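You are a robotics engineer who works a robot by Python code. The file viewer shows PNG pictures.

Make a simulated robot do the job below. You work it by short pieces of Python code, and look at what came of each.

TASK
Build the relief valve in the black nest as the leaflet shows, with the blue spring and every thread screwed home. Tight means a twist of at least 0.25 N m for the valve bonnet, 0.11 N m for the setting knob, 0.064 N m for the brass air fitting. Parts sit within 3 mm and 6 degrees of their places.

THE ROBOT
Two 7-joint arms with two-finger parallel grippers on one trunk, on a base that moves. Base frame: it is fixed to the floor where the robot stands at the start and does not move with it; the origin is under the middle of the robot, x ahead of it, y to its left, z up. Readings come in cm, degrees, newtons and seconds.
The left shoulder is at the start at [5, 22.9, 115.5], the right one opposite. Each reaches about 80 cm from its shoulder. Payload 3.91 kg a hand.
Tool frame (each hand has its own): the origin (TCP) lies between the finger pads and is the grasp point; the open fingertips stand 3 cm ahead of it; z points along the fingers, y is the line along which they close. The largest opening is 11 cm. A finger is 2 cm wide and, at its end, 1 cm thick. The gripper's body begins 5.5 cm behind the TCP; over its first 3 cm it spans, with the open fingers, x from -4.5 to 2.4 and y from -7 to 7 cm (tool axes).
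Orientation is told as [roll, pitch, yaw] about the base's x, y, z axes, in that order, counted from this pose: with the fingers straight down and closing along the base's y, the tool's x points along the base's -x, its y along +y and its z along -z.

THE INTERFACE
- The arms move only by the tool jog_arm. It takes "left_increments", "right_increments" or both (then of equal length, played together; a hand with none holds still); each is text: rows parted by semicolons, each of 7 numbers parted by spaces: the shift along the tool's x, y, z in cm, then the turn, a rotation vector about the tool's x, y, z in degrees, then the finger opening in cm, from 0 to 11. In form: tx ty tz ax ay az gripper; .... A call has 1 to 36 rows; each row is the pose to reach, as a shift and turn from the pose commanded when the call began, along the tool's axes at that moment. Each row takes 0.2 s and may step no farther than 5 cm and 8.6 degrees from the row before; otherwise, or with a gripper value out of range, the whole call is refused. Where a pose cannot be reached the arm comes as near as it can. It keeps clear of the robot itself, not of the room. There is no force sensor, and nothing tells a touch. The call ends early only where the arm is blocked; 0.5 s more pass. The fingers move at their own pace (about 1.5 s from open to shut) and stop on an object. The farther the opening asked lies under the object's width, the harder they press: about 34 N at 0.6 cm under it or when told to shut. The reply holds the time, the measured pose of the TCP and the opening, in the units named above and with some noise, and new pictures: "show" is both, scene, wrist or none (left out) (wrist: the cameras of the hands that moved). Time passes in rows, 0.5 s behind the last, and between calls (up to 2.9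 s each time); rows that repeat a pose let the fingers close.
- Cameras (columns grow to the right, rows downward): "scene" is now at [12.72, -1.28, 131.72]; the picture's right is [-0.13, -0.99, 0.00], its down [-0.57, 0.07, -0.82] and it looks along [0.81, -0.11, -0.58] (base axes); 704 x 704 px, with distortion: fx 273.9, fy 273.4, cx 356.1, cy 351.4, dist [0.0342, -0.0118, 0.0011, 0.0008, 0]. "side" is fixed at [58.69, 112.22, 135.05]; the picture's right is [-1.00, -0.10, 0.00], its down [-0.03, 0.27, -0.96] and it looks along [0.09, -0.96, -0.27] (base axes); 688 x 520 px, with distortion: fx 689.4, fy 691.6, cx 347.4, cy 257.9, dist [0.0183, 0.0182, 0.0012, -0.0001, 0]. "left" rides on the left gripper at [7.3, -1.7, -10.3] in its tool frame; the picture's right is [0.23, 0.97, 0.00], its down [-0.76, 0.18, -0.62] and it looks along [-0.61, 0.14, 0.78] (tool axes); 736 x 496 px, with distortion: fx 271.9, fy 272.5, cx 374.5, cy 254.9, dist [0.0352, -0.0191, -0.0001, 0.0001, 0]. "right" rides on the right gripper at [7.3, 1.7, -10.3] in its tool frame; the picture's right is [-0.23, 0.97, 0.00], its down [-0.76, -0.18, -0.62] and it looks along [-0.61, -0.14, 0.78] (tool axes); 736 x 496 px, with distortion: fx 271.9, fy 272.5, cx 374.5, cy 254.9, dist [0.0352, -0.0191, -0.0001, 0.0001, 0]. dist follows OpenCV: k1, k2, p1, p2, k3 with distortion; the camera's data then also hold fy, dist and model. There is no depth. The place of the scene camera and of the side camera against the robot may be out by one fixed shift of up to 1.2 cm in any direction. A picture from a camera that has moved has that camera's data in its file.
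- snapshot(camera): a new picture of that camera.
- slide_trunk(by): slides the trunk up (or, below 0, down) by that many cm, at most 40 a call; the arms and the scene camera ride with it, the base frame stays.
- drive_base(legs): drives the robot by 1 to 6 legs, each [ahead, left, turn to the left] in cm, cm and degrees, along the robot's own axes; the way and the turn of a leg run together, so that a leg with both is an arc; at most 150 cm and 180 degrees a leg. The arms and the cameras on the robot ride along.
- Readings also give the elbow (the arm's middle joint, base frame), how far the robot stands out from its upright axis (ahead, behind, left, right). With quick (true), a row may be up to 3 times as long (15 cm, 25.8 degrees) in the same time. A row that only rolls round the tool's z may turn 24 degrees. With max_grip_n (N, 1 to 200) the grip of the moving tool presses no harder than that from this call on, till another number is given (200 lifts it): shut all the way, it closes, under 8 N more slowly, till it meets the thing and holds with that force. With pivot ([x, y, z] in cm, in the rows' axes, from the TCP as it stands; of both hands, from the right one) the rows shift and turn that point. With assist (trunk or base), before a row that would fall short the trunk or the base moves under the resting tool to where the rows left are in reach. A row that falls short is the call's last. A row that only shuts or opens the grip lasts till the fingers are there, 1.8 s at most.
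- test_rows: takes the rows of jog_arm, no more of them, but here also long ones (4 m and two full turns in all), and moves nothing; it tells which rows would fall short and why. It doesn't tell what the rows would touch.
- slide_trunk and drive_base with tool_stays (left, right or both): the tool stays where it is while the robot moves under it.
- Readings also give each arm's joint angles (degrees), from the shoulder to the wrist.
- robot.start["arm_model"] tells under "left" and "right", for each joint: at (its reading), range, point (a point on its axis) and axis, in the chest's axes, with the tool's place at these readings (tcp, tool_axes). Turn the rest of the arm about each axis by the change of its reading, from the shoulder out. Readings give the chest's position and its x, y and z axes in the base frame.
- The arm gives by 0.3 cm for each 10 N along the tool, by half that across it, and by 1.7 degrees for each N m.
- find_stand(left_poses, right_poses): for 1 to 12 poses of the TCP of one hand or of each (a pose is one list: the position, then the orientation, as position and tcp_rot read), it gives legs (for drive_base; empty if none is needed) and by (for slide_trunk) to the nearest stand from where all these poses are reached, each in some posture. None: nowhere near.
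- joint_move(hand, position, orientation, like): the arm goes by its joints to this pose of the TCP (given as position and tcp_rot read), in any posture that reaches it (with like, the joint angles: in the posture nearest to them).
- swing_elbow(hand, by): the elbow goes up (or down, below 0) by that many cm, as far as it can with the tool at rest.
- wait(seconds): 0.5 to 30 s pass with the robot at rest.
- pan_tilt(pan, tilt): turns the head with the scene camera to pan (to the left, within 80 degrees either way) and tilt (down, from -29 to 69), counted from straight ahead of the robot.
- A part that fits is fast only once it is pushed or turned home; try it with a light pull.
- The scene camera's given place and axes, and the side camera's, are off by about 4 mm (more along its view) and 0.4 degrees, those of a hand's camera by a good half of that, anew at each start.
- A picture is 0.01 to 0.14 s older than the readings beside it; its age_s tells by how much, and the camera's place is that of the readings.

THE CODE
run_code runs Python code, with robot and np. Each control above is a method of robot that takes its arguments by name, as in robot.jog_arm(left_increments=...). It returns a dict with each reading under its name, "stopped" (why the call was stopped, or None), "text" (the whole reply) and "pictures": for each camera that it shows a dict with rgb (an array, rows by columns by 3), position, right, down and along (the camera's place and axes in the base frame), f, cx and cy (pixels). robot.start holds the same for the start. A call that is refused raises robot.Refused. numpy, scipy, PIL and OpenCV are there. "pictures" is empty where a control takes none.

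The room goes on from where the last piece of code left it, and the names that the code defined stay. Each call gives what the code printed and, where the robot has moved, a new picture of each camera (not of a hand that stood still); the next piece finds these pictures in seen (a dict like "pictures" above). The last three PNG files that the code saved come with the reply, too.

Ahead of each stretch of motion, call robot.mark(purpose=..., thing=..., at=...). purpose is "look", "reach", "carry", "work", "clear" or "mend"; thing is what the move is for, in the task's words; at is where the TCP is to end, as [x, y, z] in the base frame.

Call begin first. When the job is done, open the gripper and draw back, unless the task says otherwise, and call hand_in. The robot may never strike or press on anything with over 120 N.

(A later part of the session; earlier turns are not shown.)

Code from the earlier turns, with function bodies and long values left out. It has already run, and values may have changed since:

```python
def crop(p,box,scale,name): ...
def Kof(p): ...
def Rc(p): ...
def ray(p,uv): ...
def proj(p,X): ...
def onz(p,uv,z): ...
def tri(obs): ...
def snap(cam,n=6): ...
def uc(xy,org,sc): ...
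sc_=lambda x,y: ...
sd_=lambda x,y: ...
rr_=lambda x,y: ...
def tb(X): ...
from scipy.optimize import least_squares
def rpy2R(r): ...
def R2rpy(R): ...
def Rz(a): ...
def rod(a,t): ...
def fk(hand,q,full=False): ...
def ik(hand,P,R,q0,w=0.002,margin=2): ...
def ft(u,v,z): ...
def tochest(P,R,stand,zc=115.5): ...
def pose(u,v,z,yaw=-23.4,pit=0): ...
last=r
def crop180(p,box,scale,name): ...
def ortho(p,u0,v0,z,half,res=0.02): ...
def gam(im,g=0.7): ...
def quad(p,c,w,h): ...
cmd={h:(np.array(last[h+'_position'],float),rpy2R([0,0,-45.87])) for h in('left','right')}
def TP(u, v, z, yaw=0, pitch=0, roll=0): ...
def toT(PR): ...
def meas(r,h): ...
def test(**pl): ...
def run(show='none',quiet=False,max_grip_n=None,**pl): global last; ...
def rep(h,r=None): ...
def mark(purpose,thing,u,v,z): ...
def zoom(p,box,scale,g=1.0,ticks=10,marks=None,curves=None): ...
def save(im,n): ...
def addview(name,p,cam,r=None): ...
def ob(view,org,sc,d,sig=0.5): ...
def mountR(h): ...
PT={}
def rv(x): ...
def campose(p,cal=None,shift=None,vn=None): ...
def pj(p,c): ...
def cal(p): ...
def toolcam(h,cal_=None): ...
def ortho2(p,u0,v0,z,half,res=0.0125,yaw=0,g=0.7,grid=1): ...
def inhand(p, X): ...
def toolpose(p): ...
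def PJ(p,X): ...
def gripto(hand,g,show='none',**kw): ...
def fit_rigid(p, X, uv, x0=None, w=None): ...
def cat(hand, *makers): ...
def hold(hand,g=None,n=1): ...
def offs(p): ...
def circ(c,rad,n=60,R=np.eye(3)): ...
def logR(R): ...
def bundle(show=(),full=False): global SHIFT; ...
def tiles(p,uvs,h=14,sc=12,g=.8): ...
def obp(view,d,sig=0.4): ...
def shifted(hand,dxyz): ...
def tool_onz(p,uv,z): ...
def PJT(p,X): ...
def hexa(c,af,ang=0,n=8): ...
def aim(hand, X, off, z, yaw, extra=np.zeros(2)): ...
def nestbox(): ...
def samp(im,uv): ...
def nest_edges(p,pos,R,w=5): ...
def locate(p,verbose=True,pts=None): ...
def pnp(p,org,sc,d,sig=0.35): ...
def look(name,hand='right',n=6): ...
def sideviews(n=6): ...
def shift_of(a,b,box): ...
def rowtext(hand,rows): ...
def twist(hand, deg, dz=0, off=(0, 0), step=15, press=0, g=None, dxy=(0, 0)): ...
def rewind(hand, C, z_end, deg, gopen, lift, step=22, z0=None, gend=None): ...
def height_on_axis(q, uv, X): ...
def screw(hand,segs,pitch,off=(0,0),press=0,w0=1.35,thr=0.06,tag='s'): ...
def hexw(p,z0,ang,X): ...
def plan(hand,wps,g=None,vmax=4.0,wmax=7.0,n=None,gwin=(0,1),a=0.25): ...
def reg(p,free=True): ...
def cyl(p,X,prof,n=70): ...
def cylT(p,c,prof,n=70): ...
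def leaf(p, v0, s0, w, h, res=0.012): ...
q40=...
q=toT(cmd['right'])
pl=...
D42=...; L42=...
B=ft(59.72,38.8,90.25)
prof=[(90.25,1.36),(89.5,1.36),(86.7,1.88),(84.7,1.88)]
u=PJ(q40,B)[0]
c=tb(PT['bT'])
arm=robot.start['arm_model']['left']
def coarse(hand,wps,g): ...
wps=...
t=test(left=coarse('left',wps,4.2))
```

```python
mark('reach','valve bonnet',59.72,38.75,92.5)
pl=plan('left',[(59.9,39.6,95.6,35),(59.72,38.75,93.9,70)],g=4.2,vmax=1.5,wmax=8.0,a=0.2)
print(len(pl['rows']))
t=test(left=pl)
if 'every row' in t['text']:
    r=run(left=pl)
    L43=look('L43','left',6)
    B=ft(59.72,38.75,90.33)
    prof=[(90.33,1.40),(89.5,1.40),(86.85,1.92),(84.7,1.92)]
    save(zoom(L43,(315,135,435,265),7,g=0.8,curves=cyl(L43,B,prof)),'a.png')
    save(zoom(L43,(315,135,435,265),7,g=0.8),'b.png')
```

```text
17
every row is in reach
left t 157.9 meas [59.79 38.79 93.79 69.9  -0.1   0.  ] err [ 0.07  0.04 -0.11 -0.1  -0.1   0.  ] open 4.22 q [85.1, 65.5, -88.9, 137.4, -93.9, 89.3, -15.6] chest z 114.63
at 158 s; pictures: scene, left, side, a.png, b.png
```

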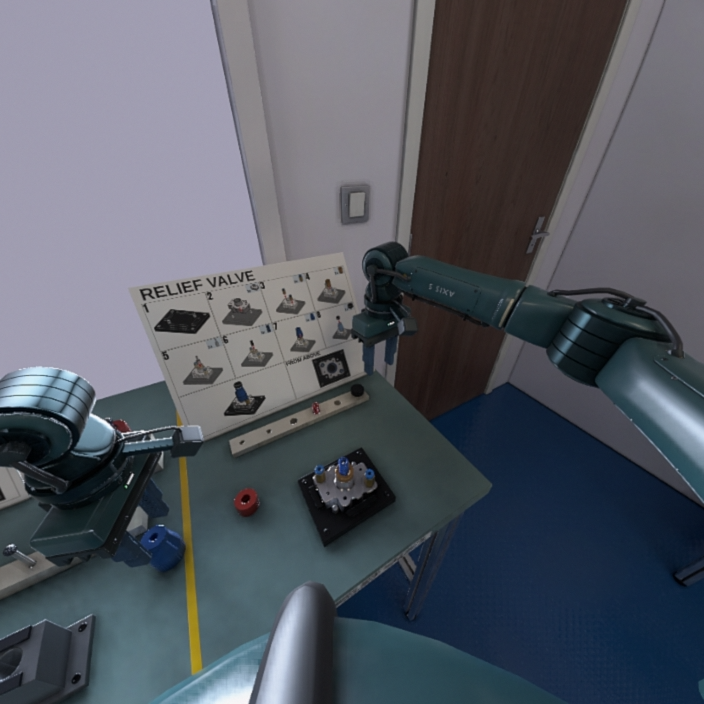

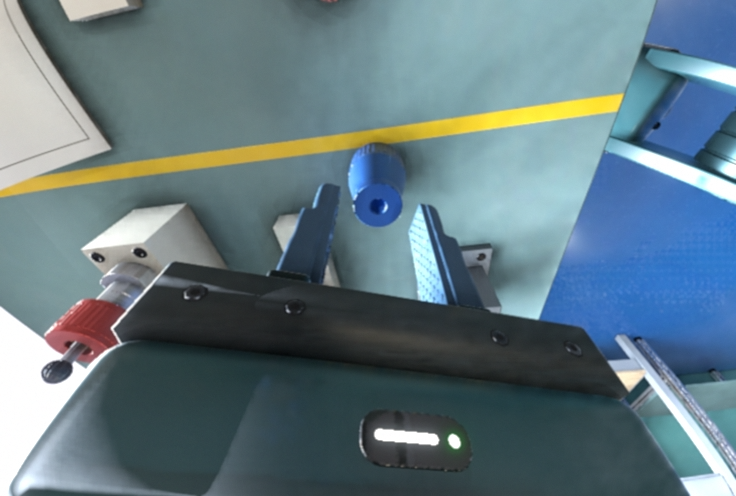

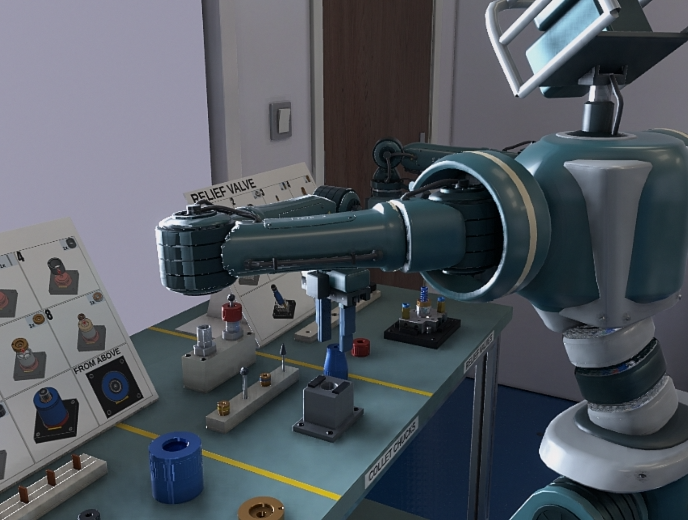

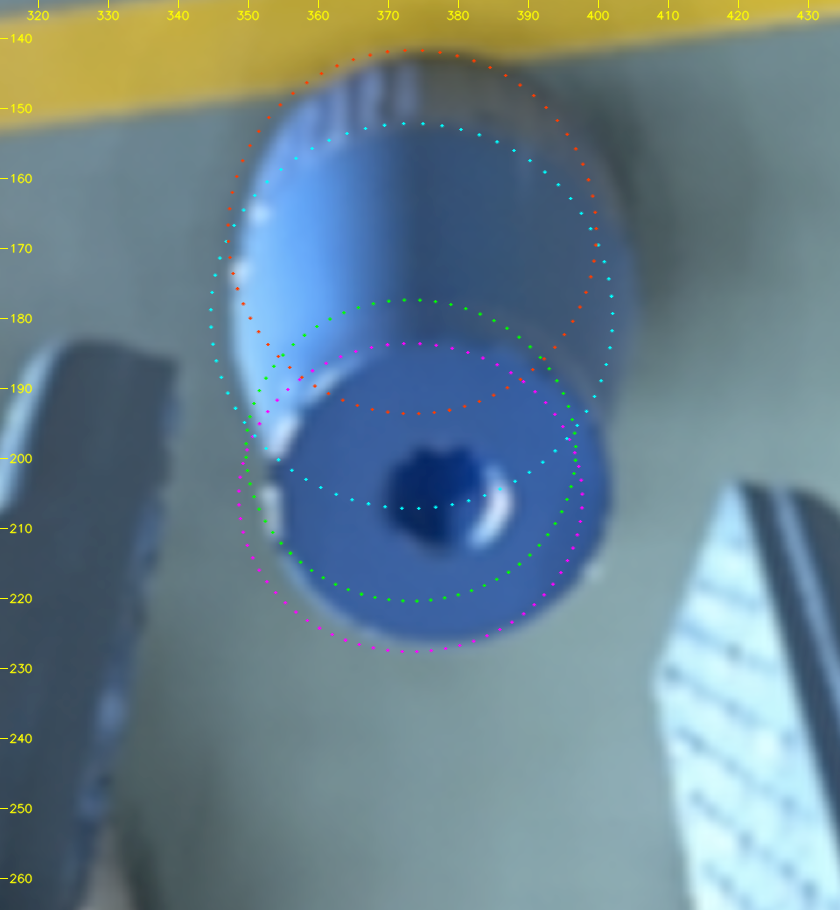

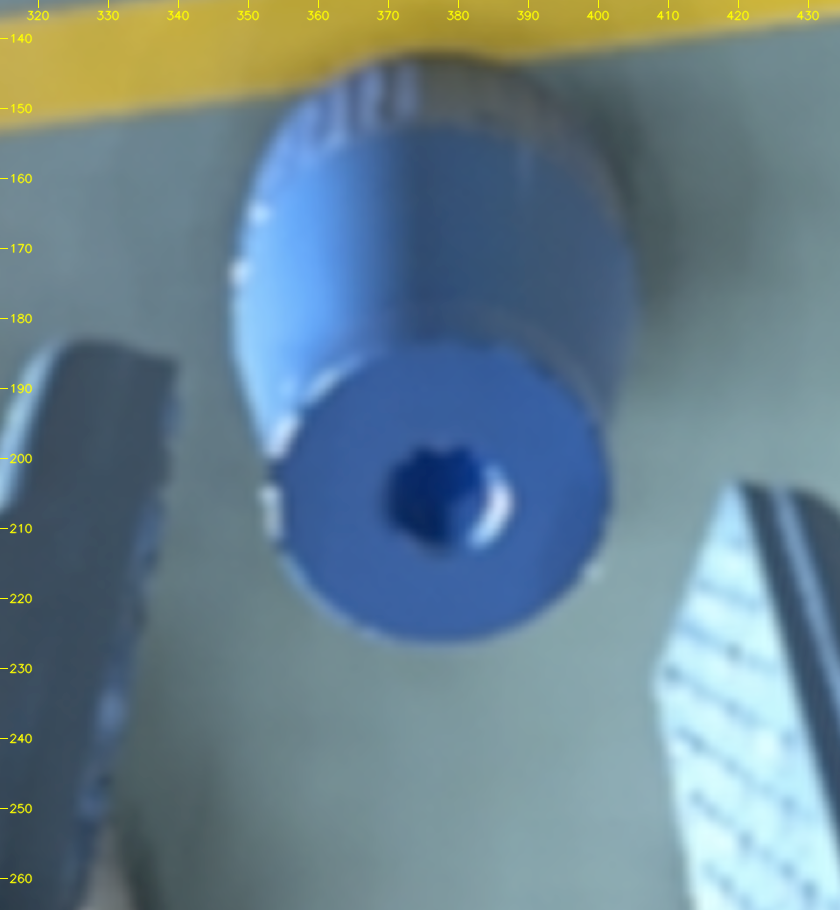

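```python
zt=toT(toolpose(L43))[2]; print('tool',toT(toolpose(L43)))
def ext(c): return np.array([c[:,0].min(),c[:,0].max(),c[:,1].min(),c[:,1].max()])
def f(x):
    cs=cylT(L43,x[:2],[(zt-x[2],x[3]),(zt-86.85,x[4]),(zt-84.7,x[4])],n=200)
    e0,e1,e2=[ext(c) for c in cs]
    return np.r_[e0-[352.2,402.0,183.2,226.6],e1[:2]-[347.8,405.8],e1[2]-152.0,e2[2]-141.8,(x[2]-90.33)/0.15]
s=least_squares(f,[0,0.2,90.33,1.4,1.92]); print(s.x.round(3),s.fun.round(1))
bo=s.x
save(zoom(L43,(315,135,435,265),7,g=0.8,curves=cylT(L43,bo[:2],[(zt-bo[2],bo[3]),(zt-89.5,bo[3]),(zt-86.85,bo[4]),(zt-84.7,bo[4])])),'a.png')
print(PJT(L43,[[0,0,3]]), shifted('left',[bo[0],bo[1],0]))
```

```text
tool [59.504 38.719 93.818 69.982  0.007 -0.045]
[-0.051  0.034 90.273  1.406  1.928] [ 0.4 -0.2 -0.2  0.5  0.1 -0.3 -0.  -0.3 -0.4]
[[376.882 210.2  ]] [59.706 38.809 93.9   70.     0.     0.   ]
at 158 s; pictures: a.png
```

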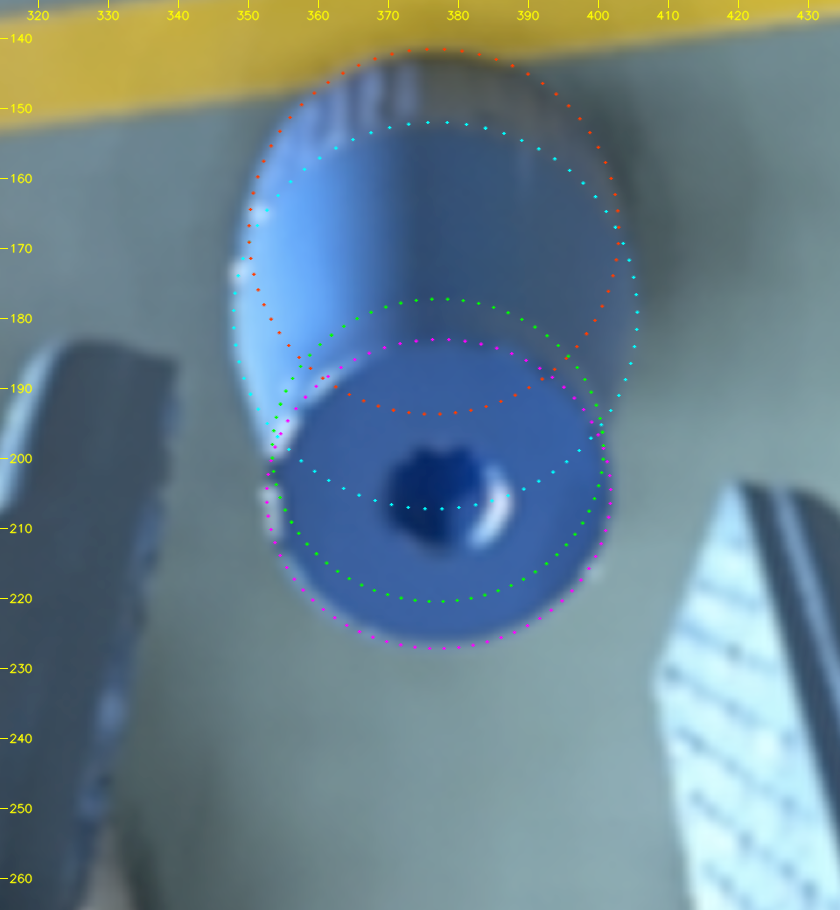

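```python
w=shifted('left',[bo[0],bo[1],0])
pl=cat('left',lambda:plan('left',[(w[0],w[1],92.55,70)],g=3.8,vmax=0.6),lambda:hold('left',3.8),lambda:hold('left',0.0))
r=run(left=pl,max_grip_n=22)
L44=look('L44','left',6)
zt=toT(toolpose(L44))[2]; print('tool',toT(toolpose(L44)))
save(zoom(L44,(315,140,435,270),7,g=0.8,curves=cylT(L44,(0,0),[(zt-bo[2],bo[3]),(zt-89.5,bo[3]),(zt-86.85,bo[4]),(zt-84.7,bo[4])]),marks=PJT(L44,[[x,y,3] for x in(-1,1) for y in(-1.4,1.4)])),'a.png')
D44=snap('side',4);D44['cam']='side'
save(zoom(D44,(310,320,365,385),13,g=0.8),'b.png')
```

```text
left t 159.6 meas [59.68 38.87 92.38 69.9  -0.1   0.  ] err [-0.02  0.06 -0.17 -0.1  -0.1   0.  ] open 2.77 q [83.2, 65.4, -90.0, 137.3, -96.5, 88.0, -15.6] chest z 114.63
tool [59.65  38.852 92.462 69.985 -0.079  0.057]
at 160 s; pictures: scene, left, side, a.png, b.png
```

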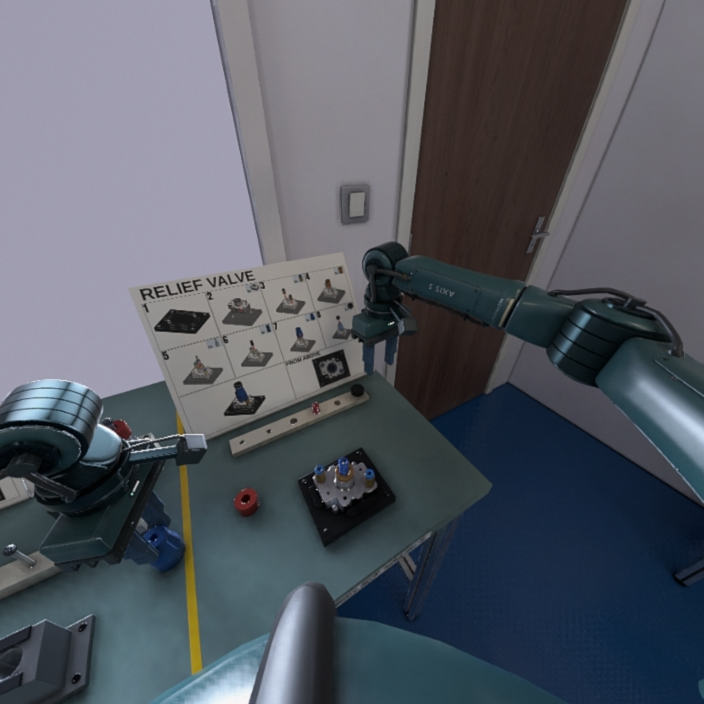

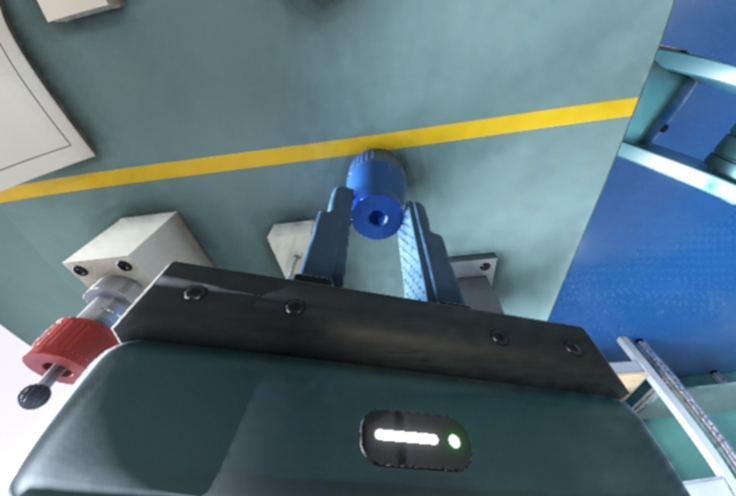

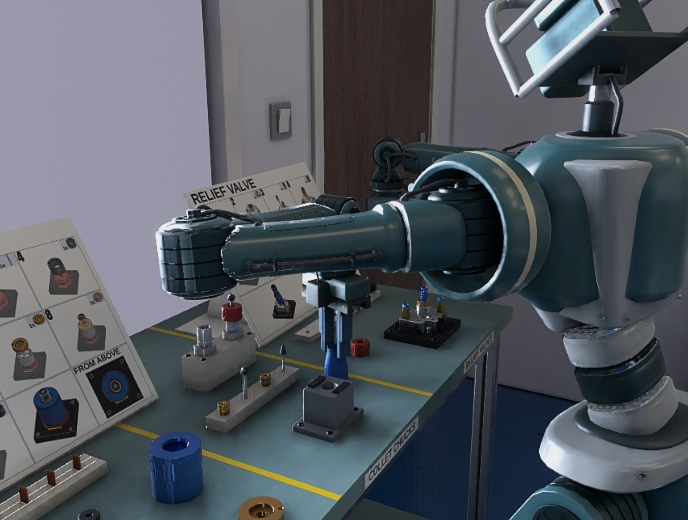

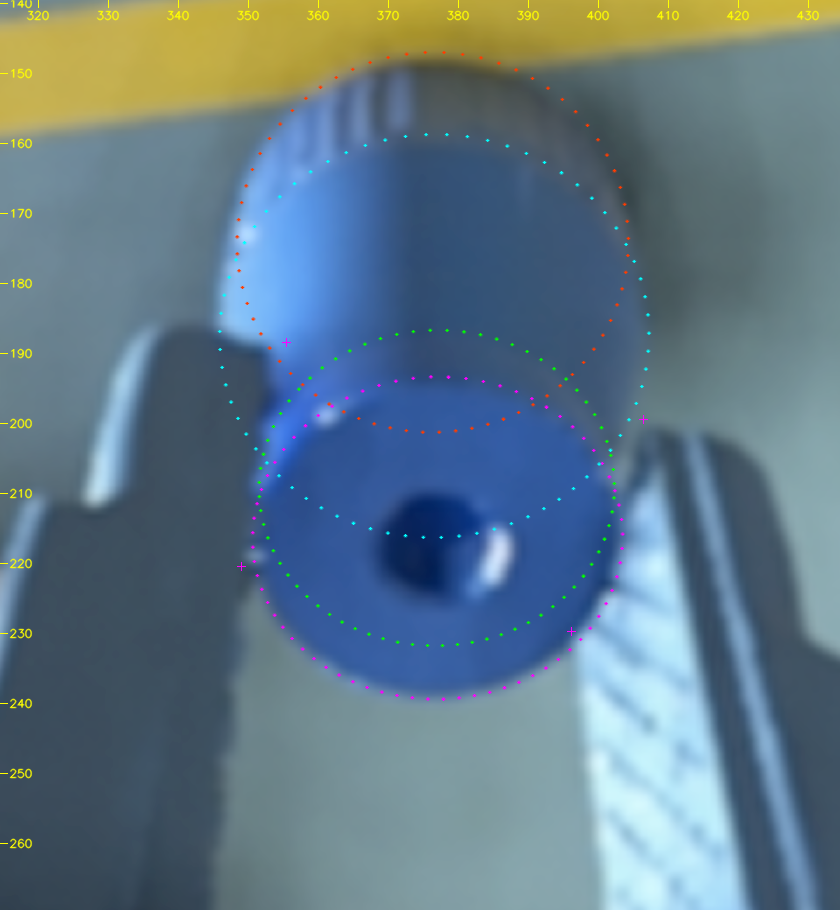

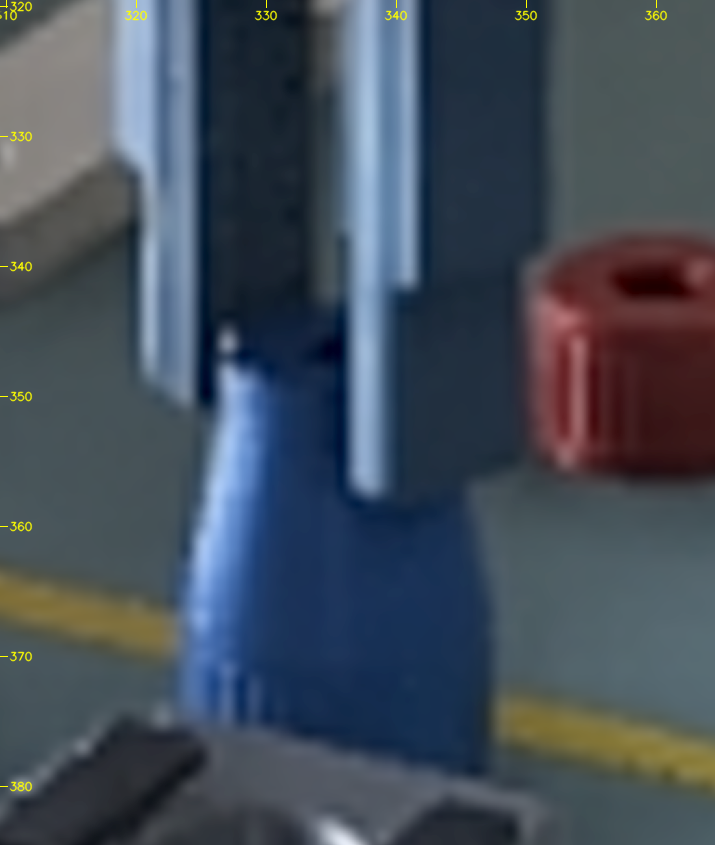

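```python
q=toT(cmd['left']); c=tb(PT['bT'])
mark('carry','valve bonnet',c[0],c[1],97.0)
pl=cat('left',lambda:plan('left',[(q[0],q[1]-0.2,94.6,76),(58.9,34,100.0,112),(56.6,22,102.8,180),(c[0]+0.1,c[1]+0.8,102.6,221),(c[0],c[1],101.7,227),(c[0],c[1],99.75,228)],vmax=2.0,wmax=8.0,a=0.15))
print(len(pl['rows']))
for rw in pl['rows']: print(toT(rw[:2])[:4].round(2))
t=test(left=pl)
```

```text
25
[59.71 38.8  92.83 70.71]
[59.71 38.74 93.67 72.91]
[59.7  38.56 94.84 76.99]
[59.63 38.01 96.23 83.55]
[59.47 37.04 97.61 91.43]
[59.24 35.85 98.79 99.71]
[ 59.01  34.6   99.68 107.98]
[ 58.79  33.42 100.26 115.91]
[ 58.56  32.17 100.77 123.77]
[ 58.31  30.83 101.25 131.63]
[ 58.04  29.44 101.67 139.49]
[ 57.76  28.   102.04 147.35]
[ 57.47  26.53 102.35 155.21]
[ 57.19  25.07 102.58 163.07]
[ 56.91  23.62 102.74 170.93]
[ 56.64  22.21 102.8  178.79]
[  56.37   20.81  102.8  -173.35]
[  56.09   19.38  102.78 -165.49]
[  55.81   17.96  102.75 -157.63]
[  55.55   16.59  102.71 -149.76]
[  55.34   15.32  102.63 -141.9 ]
[  55.19   14.18  102.02 -133.97]
[  55.18   14.08  100.92 -132.31]
[  55.18   14.08  100.06 -132.02]
[  55.18   14.08   99.75 -132.  ]
every row is in reach
at 160 s; pictures: scene, side
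```

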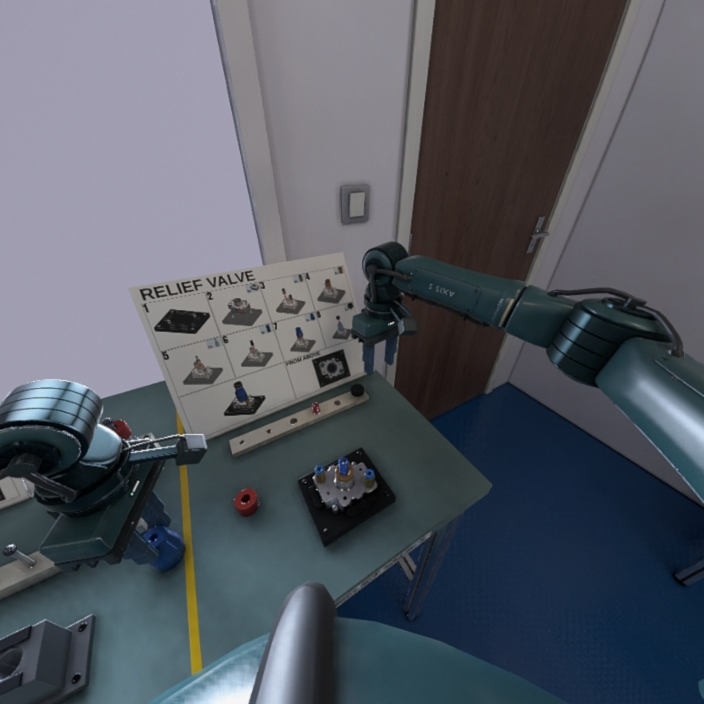

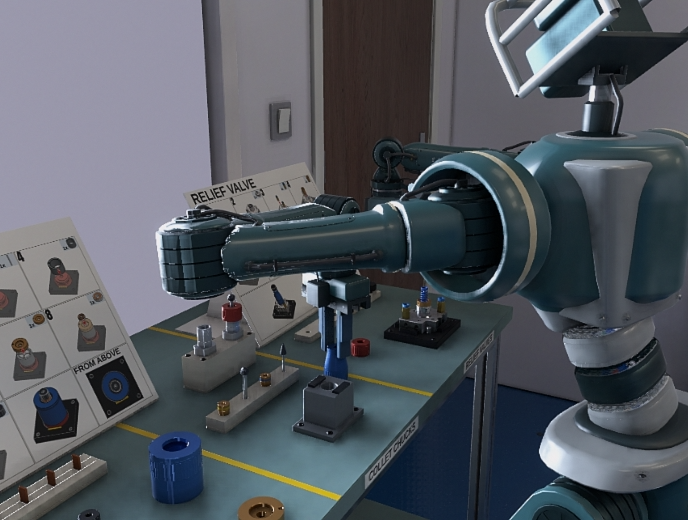

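```python
pl=cat('left',lambda:plan('left',[(q[0],q[1]-0.2,94.6,76),(58.9,34,100.0,112),(56.6,22,102.8,180),(c[0]+0.15,c[1]+1.0,102.7,221),(c[0],c[1],102.1,228)],vmax=2.0,wmax=8.0,a=0.15),
       lambda:plan('left',[(c[0],c[1],99.75,228)],vmax=0.7))
print(len(pl['rows']))
t=test(left=pl)
if 'every row' in t['text']:
    r=run(left=pl)
    L45=look('L45','left',6)
    D45=snap('side',6);D45['cam']='side'
    ks=['nNR','nNL','nFR','nFL','bN','bL','bF','bR','fAt','fBt','sT','pinN','pinF']
    U=np.array([PJ(L45,PT[k])[0] for k in ks]); print(dict(zip(ks,U.round(1).tolist())))
    save(zoom(L45,(270,70,490,250),5,g=0.8,marks=U),'a.png')
    save(zoom(D45,(395,255,455,335),11,g=0.8),'b.png')
```

```text
29
every row is in reach
left t 165.7 meas [  55.15   14.1    99.82 -132.2    -0.4     0.2 ] err [-0.03  0.02  0.07 -0.2  -0.4   0.2 ] open 2.77 q [100.6, 13.1, -93.0, 105.8, -80.3, 86.4, 162.4] chest z 114.66
{'nNR': [362.9, 227.8], 'nNL': [281.5, 112.5], 'nFR': [458.8, 180.8], 'nFL': [399.0, 27.1], 'bN': [345.0, 159.1], 'bL': [352.2, 123.6], 'bF': [410.0, 156.9], 'bR': [399.2, 187.6], 'fAt': [372.8, 217.4], 'fBt': [384.2, 112.8], 'sT': [377.7, 172.4], 'pinN': [333.6, 136.2], 'pinF': [417.2, 170.3]}
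at 166 s; pictures: scene, left, side, a.png, b.png
```

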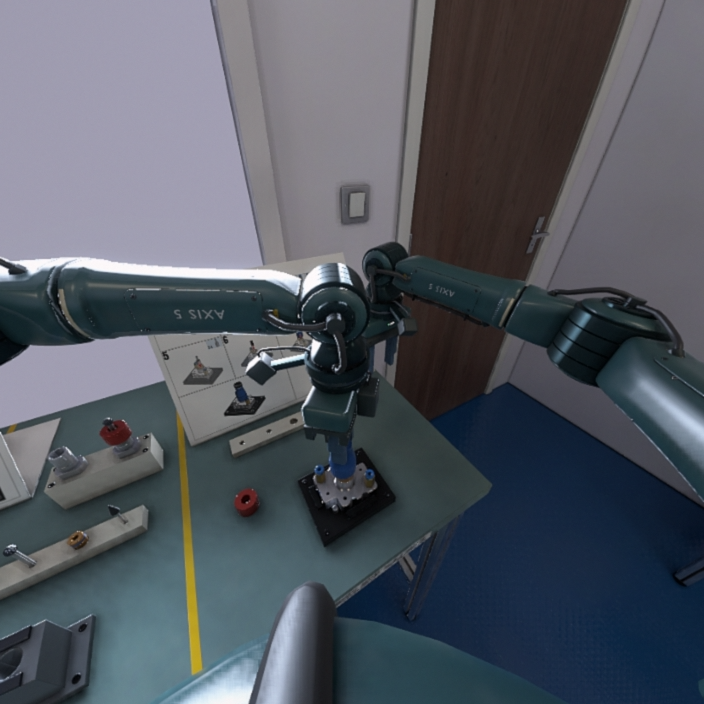

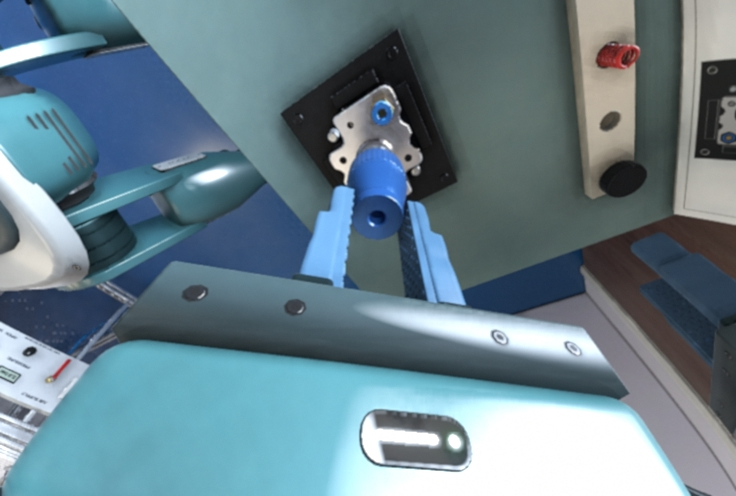

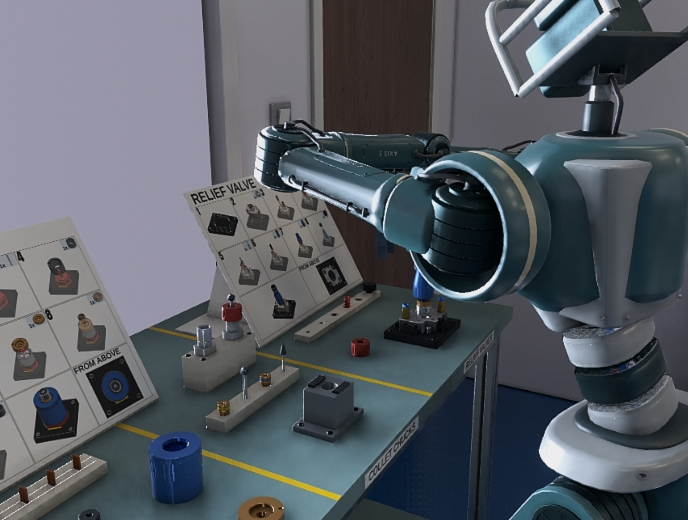

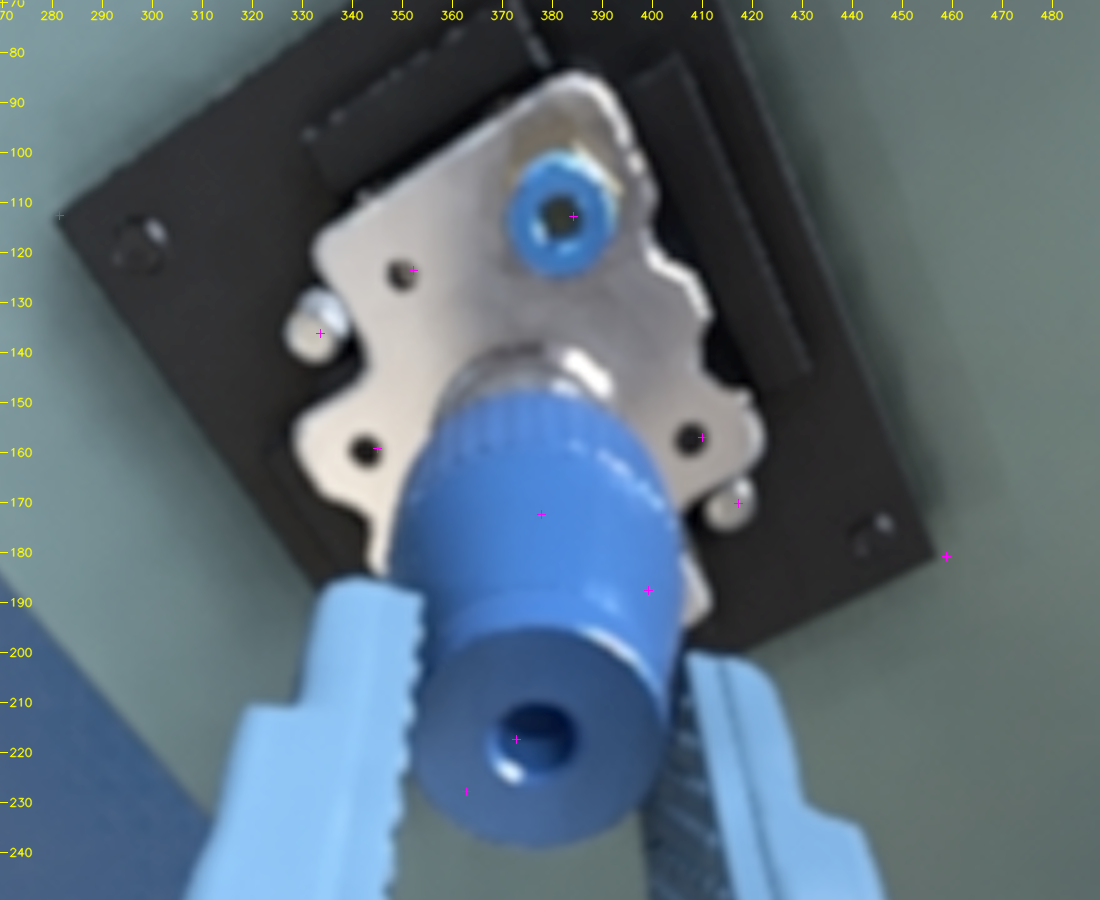

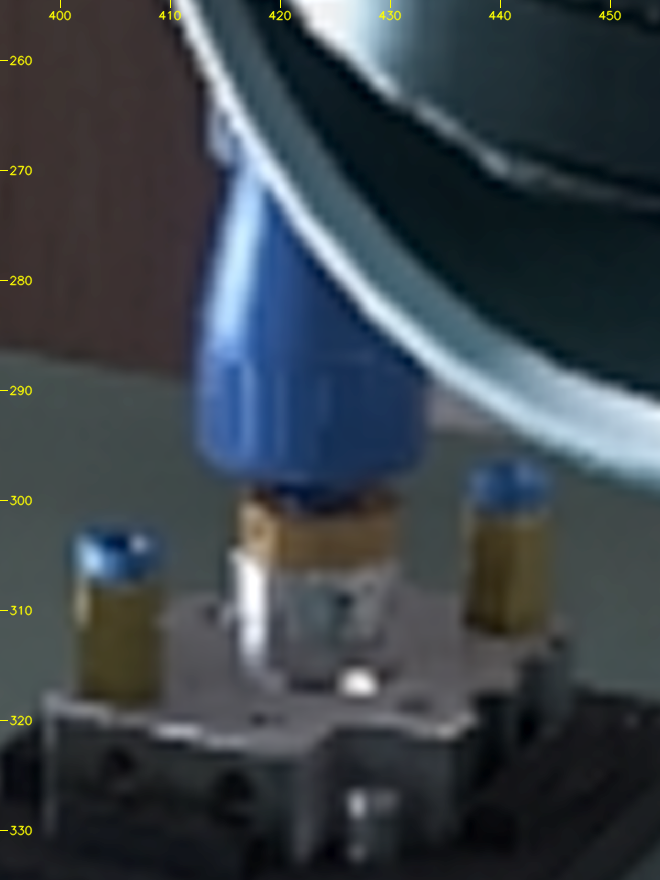

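```python
q45=pnp(L45,(270,70),5,dict(nNL=(54,214),nFR=(937,556),bN=(366,451),bL=(402,274),bF=(691,439),fBt=(561,214),pinN=(313,338),pinF=(730,507)))
for z in (88.3,90.18,91.18,92): print(z,inhand(q45,[PT['sT'][0],PT['sT'][1],z]).round(2))
cs=cylT(q45,(0,0),[(2.19,1.406),(5.61,1.93),(7.76,1.93)])+cyl(q45,PT['sT'],[(88.29,1.5)])
save(zoom(q45,(335,130,420,245),9,g=0.8,curves=cs),'a.png')
save(zoom(q45,(335,130,420,245),9,g=0.8),'b.png')
save(zoom(D45,(400,270,450,325),15,g=0.8,curves=cyl(D45,PT['sT'],[(92.0,1.93),(94.1,1.93),(91.18,1.33),(88.3,1.45)])),'c.png')
```

```text
pnp res [-0.6  0.6 -0.   0.3  0.4 -0.2  0.3 -0.2  0.3 -0.   0.1  1.2 -0.4 -0.5 -0.2 -0.4] tool [  55.267   14.18    99.688 -132.211   -0.289    0.126] vs cmd [ 0.09   0.098 -0.062 -0.211 -0.289  0.126]
88.3 [-0.08 -0.03 11.39]
90.18 [-0.08 -0.02  9.51]
91.18 [-0.09 -0.02  8.51]
92 [-0.09 -0.02  7.69]
at 166 s; pictures: a.png, b.png, c.png
```

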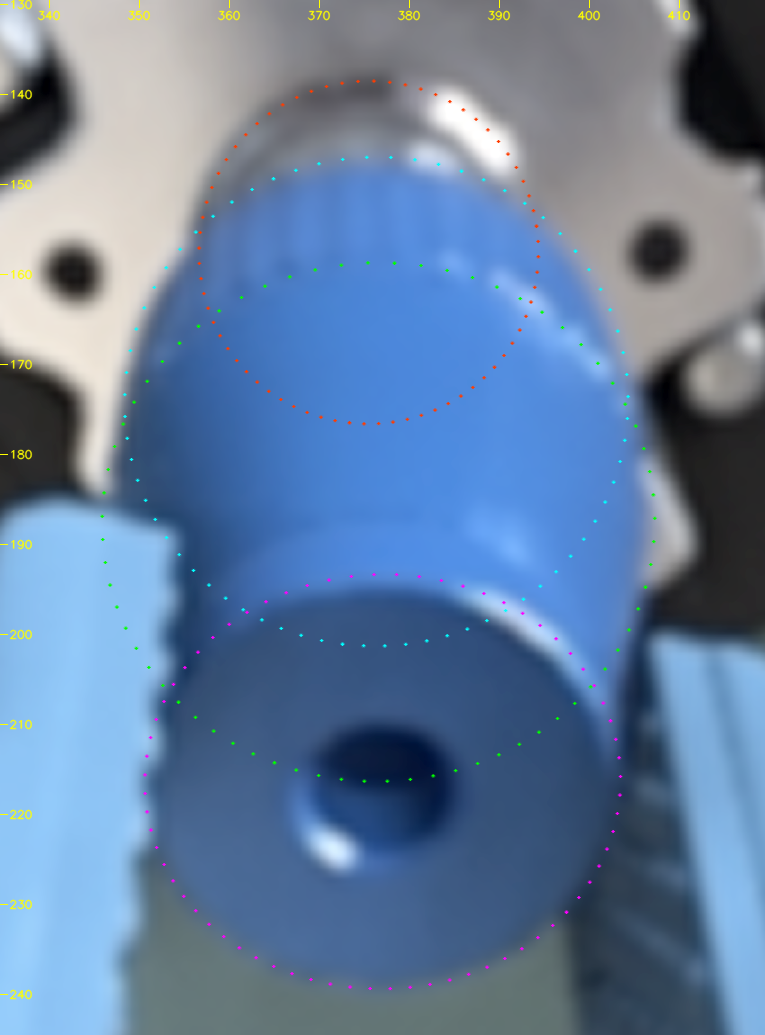

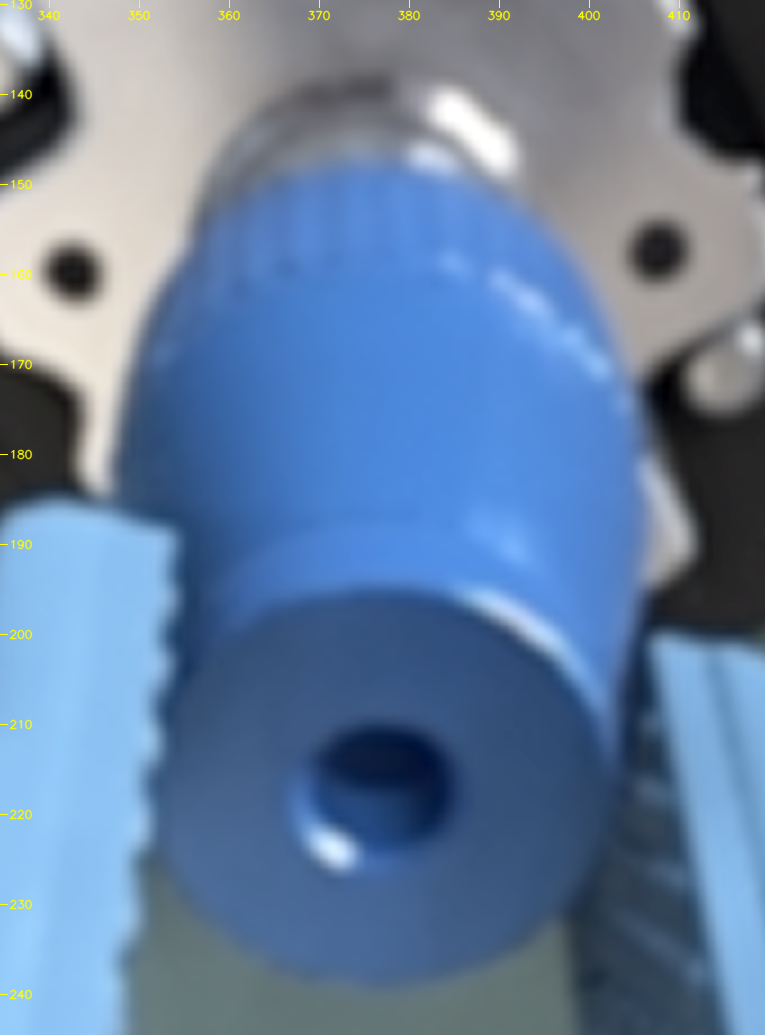

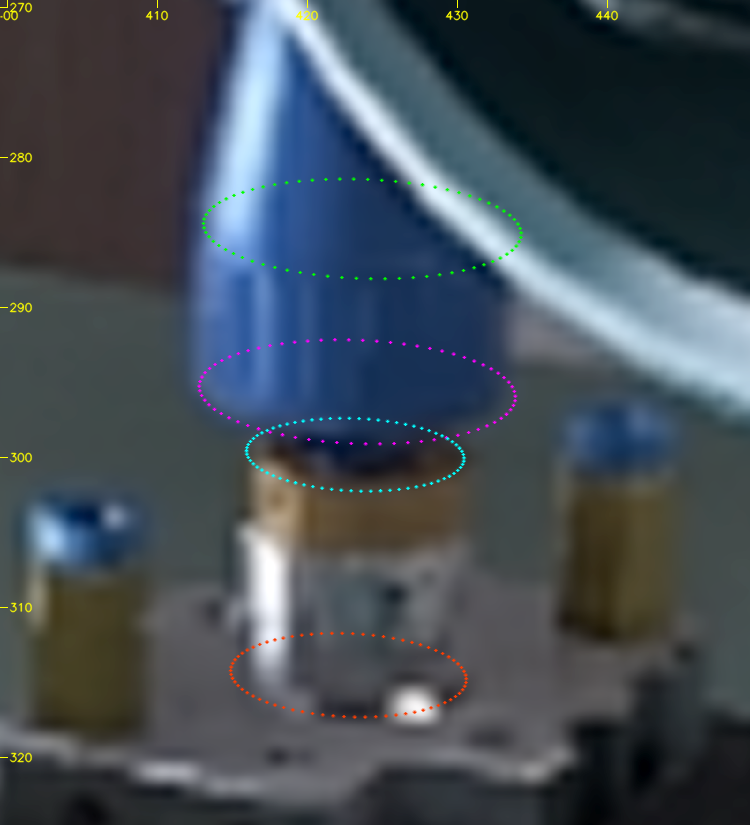

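```python
w=shifted('left',[-0.085,-0.01,0])
pl=plan('left',[(w[0],w[1],99.3,228),(w[0],w[1],97.65,228)],vmax=0.45)
print(len(pl['rows']))
r=run(left=pl)
L46=look('L46','left',6)
D46=snap('side',6);D46['cam']='side'
U=np.array([PJ(L46,PT[k])[0] for k in ks]); print(dict(zip(ks,U.round(1).tolist())))
save(zoom(L46,(260,70,480,250),5,g=0.8,marks=U,curves=cylT(L46,(0,0),[(2.19,1.406),(7.76,1.93)])),'a.png')
save(zoom(D46,(400,270,450,325),15,g=0.8,curves=cyl(D46,PT['sT'],[(89.9,1.93),(88.3,1.45)])),'c.png')
```

```text
6
left t 167.3 meas [  55.06   14.09   97.85 -132.2    -0.4     0.2 ] err [-0.05  0.06  0.2  -0.2  -0.4   0.2 ] open 2.77 q [98.7, 12.9, -94.9, 106.2, -82.8, 84.5, 162.9] chest z 114.66
{'nNR': [361.9, 238.2], 'nNL': [273.2, 116.9], 'nFR': [464.5, 189.3], 'nFL': [401.2, 23.7], 'bN': [342.3, 167.4], 'bL': [350.0, 129.5], 'bF': [412.8, 165.1], 'bR': [400.9, 197.5], 'fAt': [372.6, 230.5], 'fBt': [385.3, 118.8], 'sT': [378.0, 183.1], 'pinN': [329.9, 142.6], 'pinF': [420.2, 178.7]}
at 167 s; pictures: scene, left, side, a.png, c.png
```

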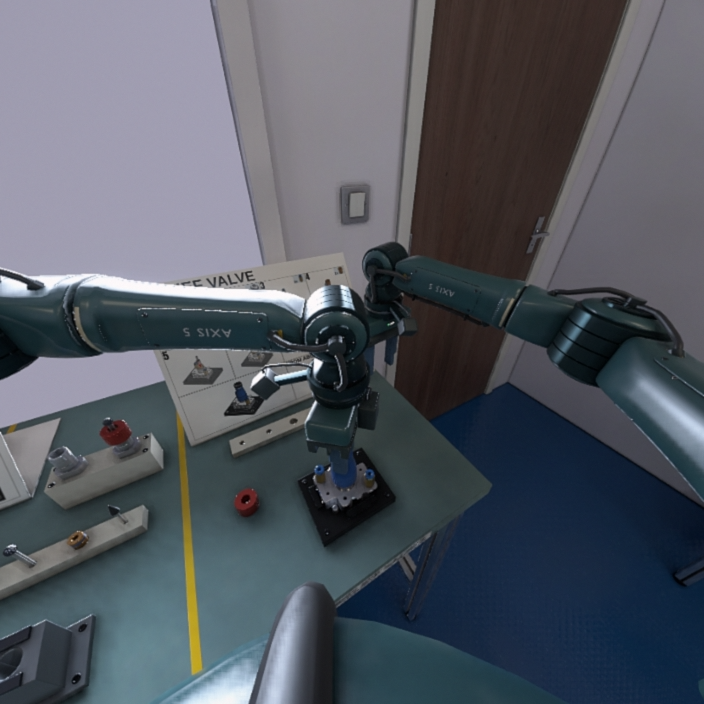

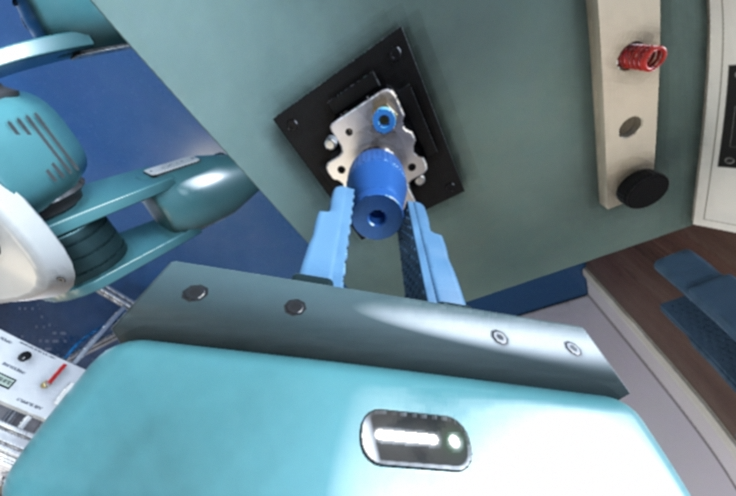

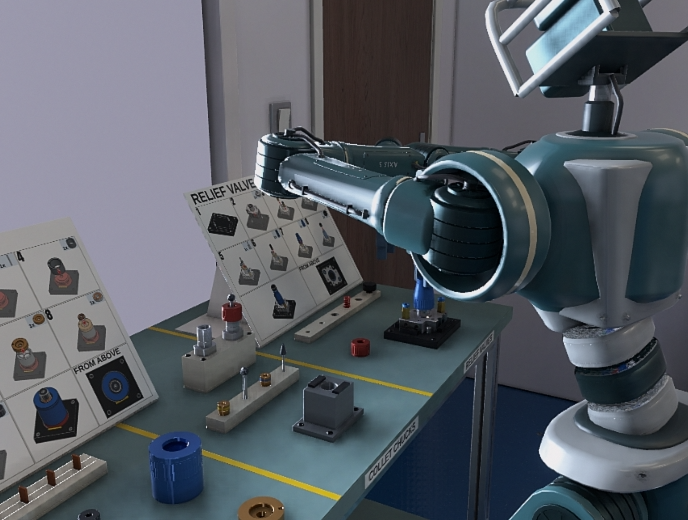

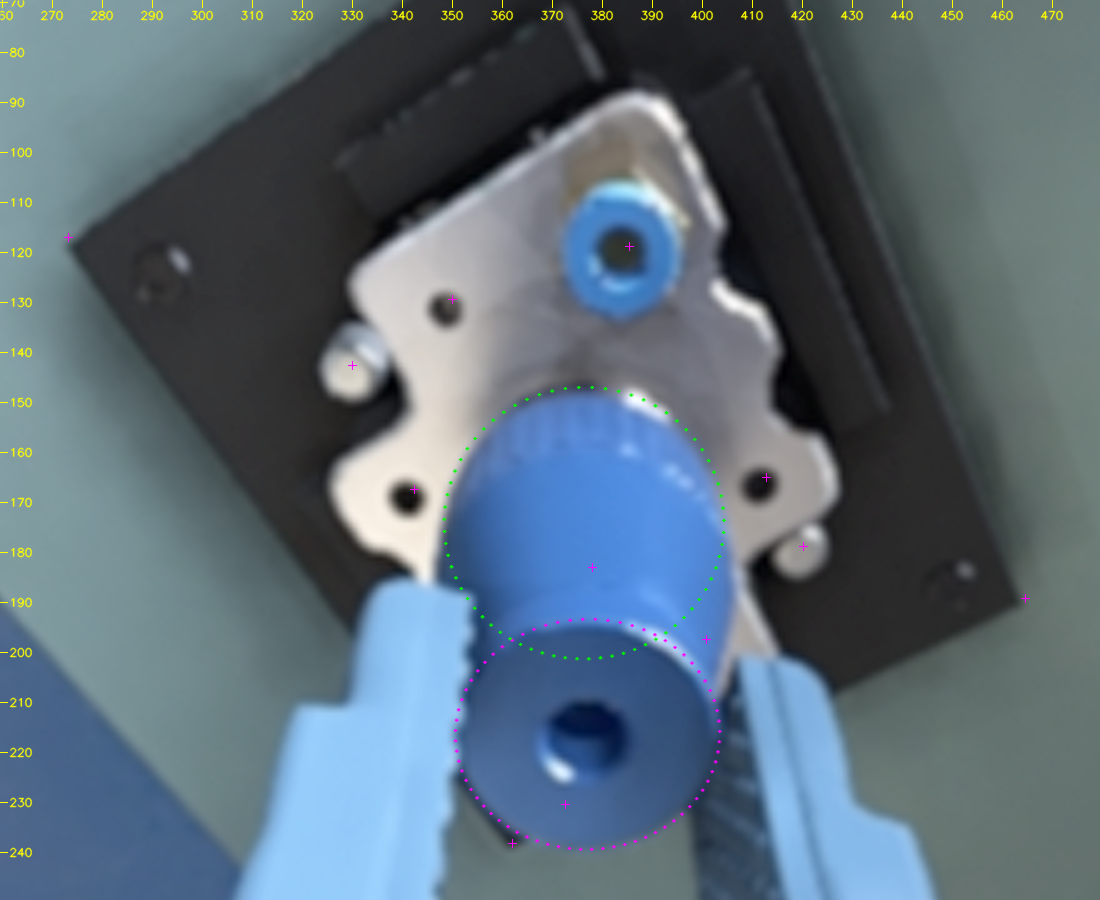

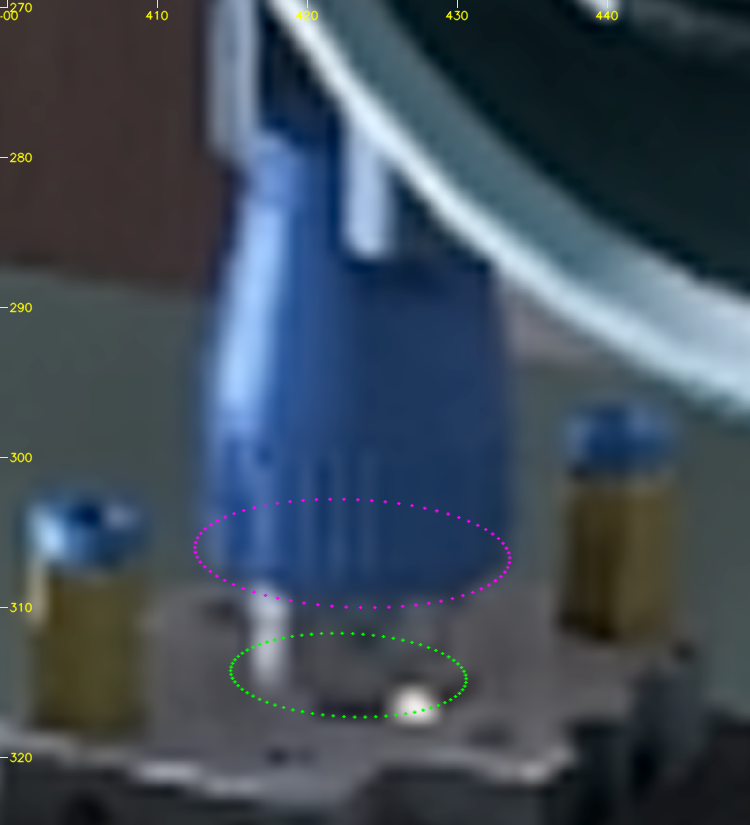

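```python
q46=pnp(L46,(260,70),5,dict(nNL=(69,244),nFR=(1022,600),bN=(406,498),bL=(446,309),bF=(760,485),fBt=(622,252),pinN=(349,373),pinF=(798,554)))
for z in (88.3,90.18,91.18,92): print(z,inhand(q46,[PT['sT'][0],PT['sT'][1],z]).round(2))
print(shift_of(L45,L46,(360,200,395,235)))
print(toT(toolpose(L46)))
```

```text
pnp res [-0.8  0.1 -0.4  0.9  0.7 -0.3  0.3 -0.2  0.2 -0.1  0.   0.8 -0.3 -0.1  0.1 -0.4] tool [  55.168   14.164   97.585 -132.209   -0.327    0.235] vs cmd [ 0.056  0.138 -0.065 -0.209 -0.327  0.235]
88.3 [-0.    0.02  9.29]
90.18 [-0.01  0.03  7.41]
91.18 [-0.02  0.03  6.41]
92 [-0.02  0.04  5.59]
[ 0.01  -0.175  0.995]
[  55.049   14.11    97.597 -132.185   -0.299    0.293]
at 167 s; pictures: none, as the robot has not moved
```

```python
q=toT(cmd['left'])
r=run(left=plan('left',[(q[0],q[1],97.15,228)],n=3))
L47=look('L47','left',6)
D47=snap('side',6);D47['cam']='side'
print(toT(toolpose(L47)), shift_of(L45,L47,(360,200,395,235)))
U=np.array([PJ(L47,PT[k])[0] for k in ks])
save(zoom(L47,(260,70,480,250),5,g=0.8,marks=U,curves=cylT(L47,(0,0),[(2.19,1.406),(7.76,1.93)])),'a.png')
save(zoom(D47,(400,270,450,325),15,g=0.8,curves=cyl(D47,PT['sT'],[(89.35,1.93),(88.3,1.45)])),'c.png')
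```

```text
left t 168.2 meas [  55.21   14.15   97.2  -132.2    -0.4     0.2 ] err [ 0.1   0.12  0.05 -0.2  -0.4   0.2 ] open 2.77 q [98.2, 12.8, -95.3, 106.2, -83.3, 84.1, 163.0] chest z 114.66
[  55.032   14.      97.016 -132.197   -0.386    0.228] [-0.247 -0.221  0.991]
at 168 s; pictures: scene, left, side, a.png, c.png
```

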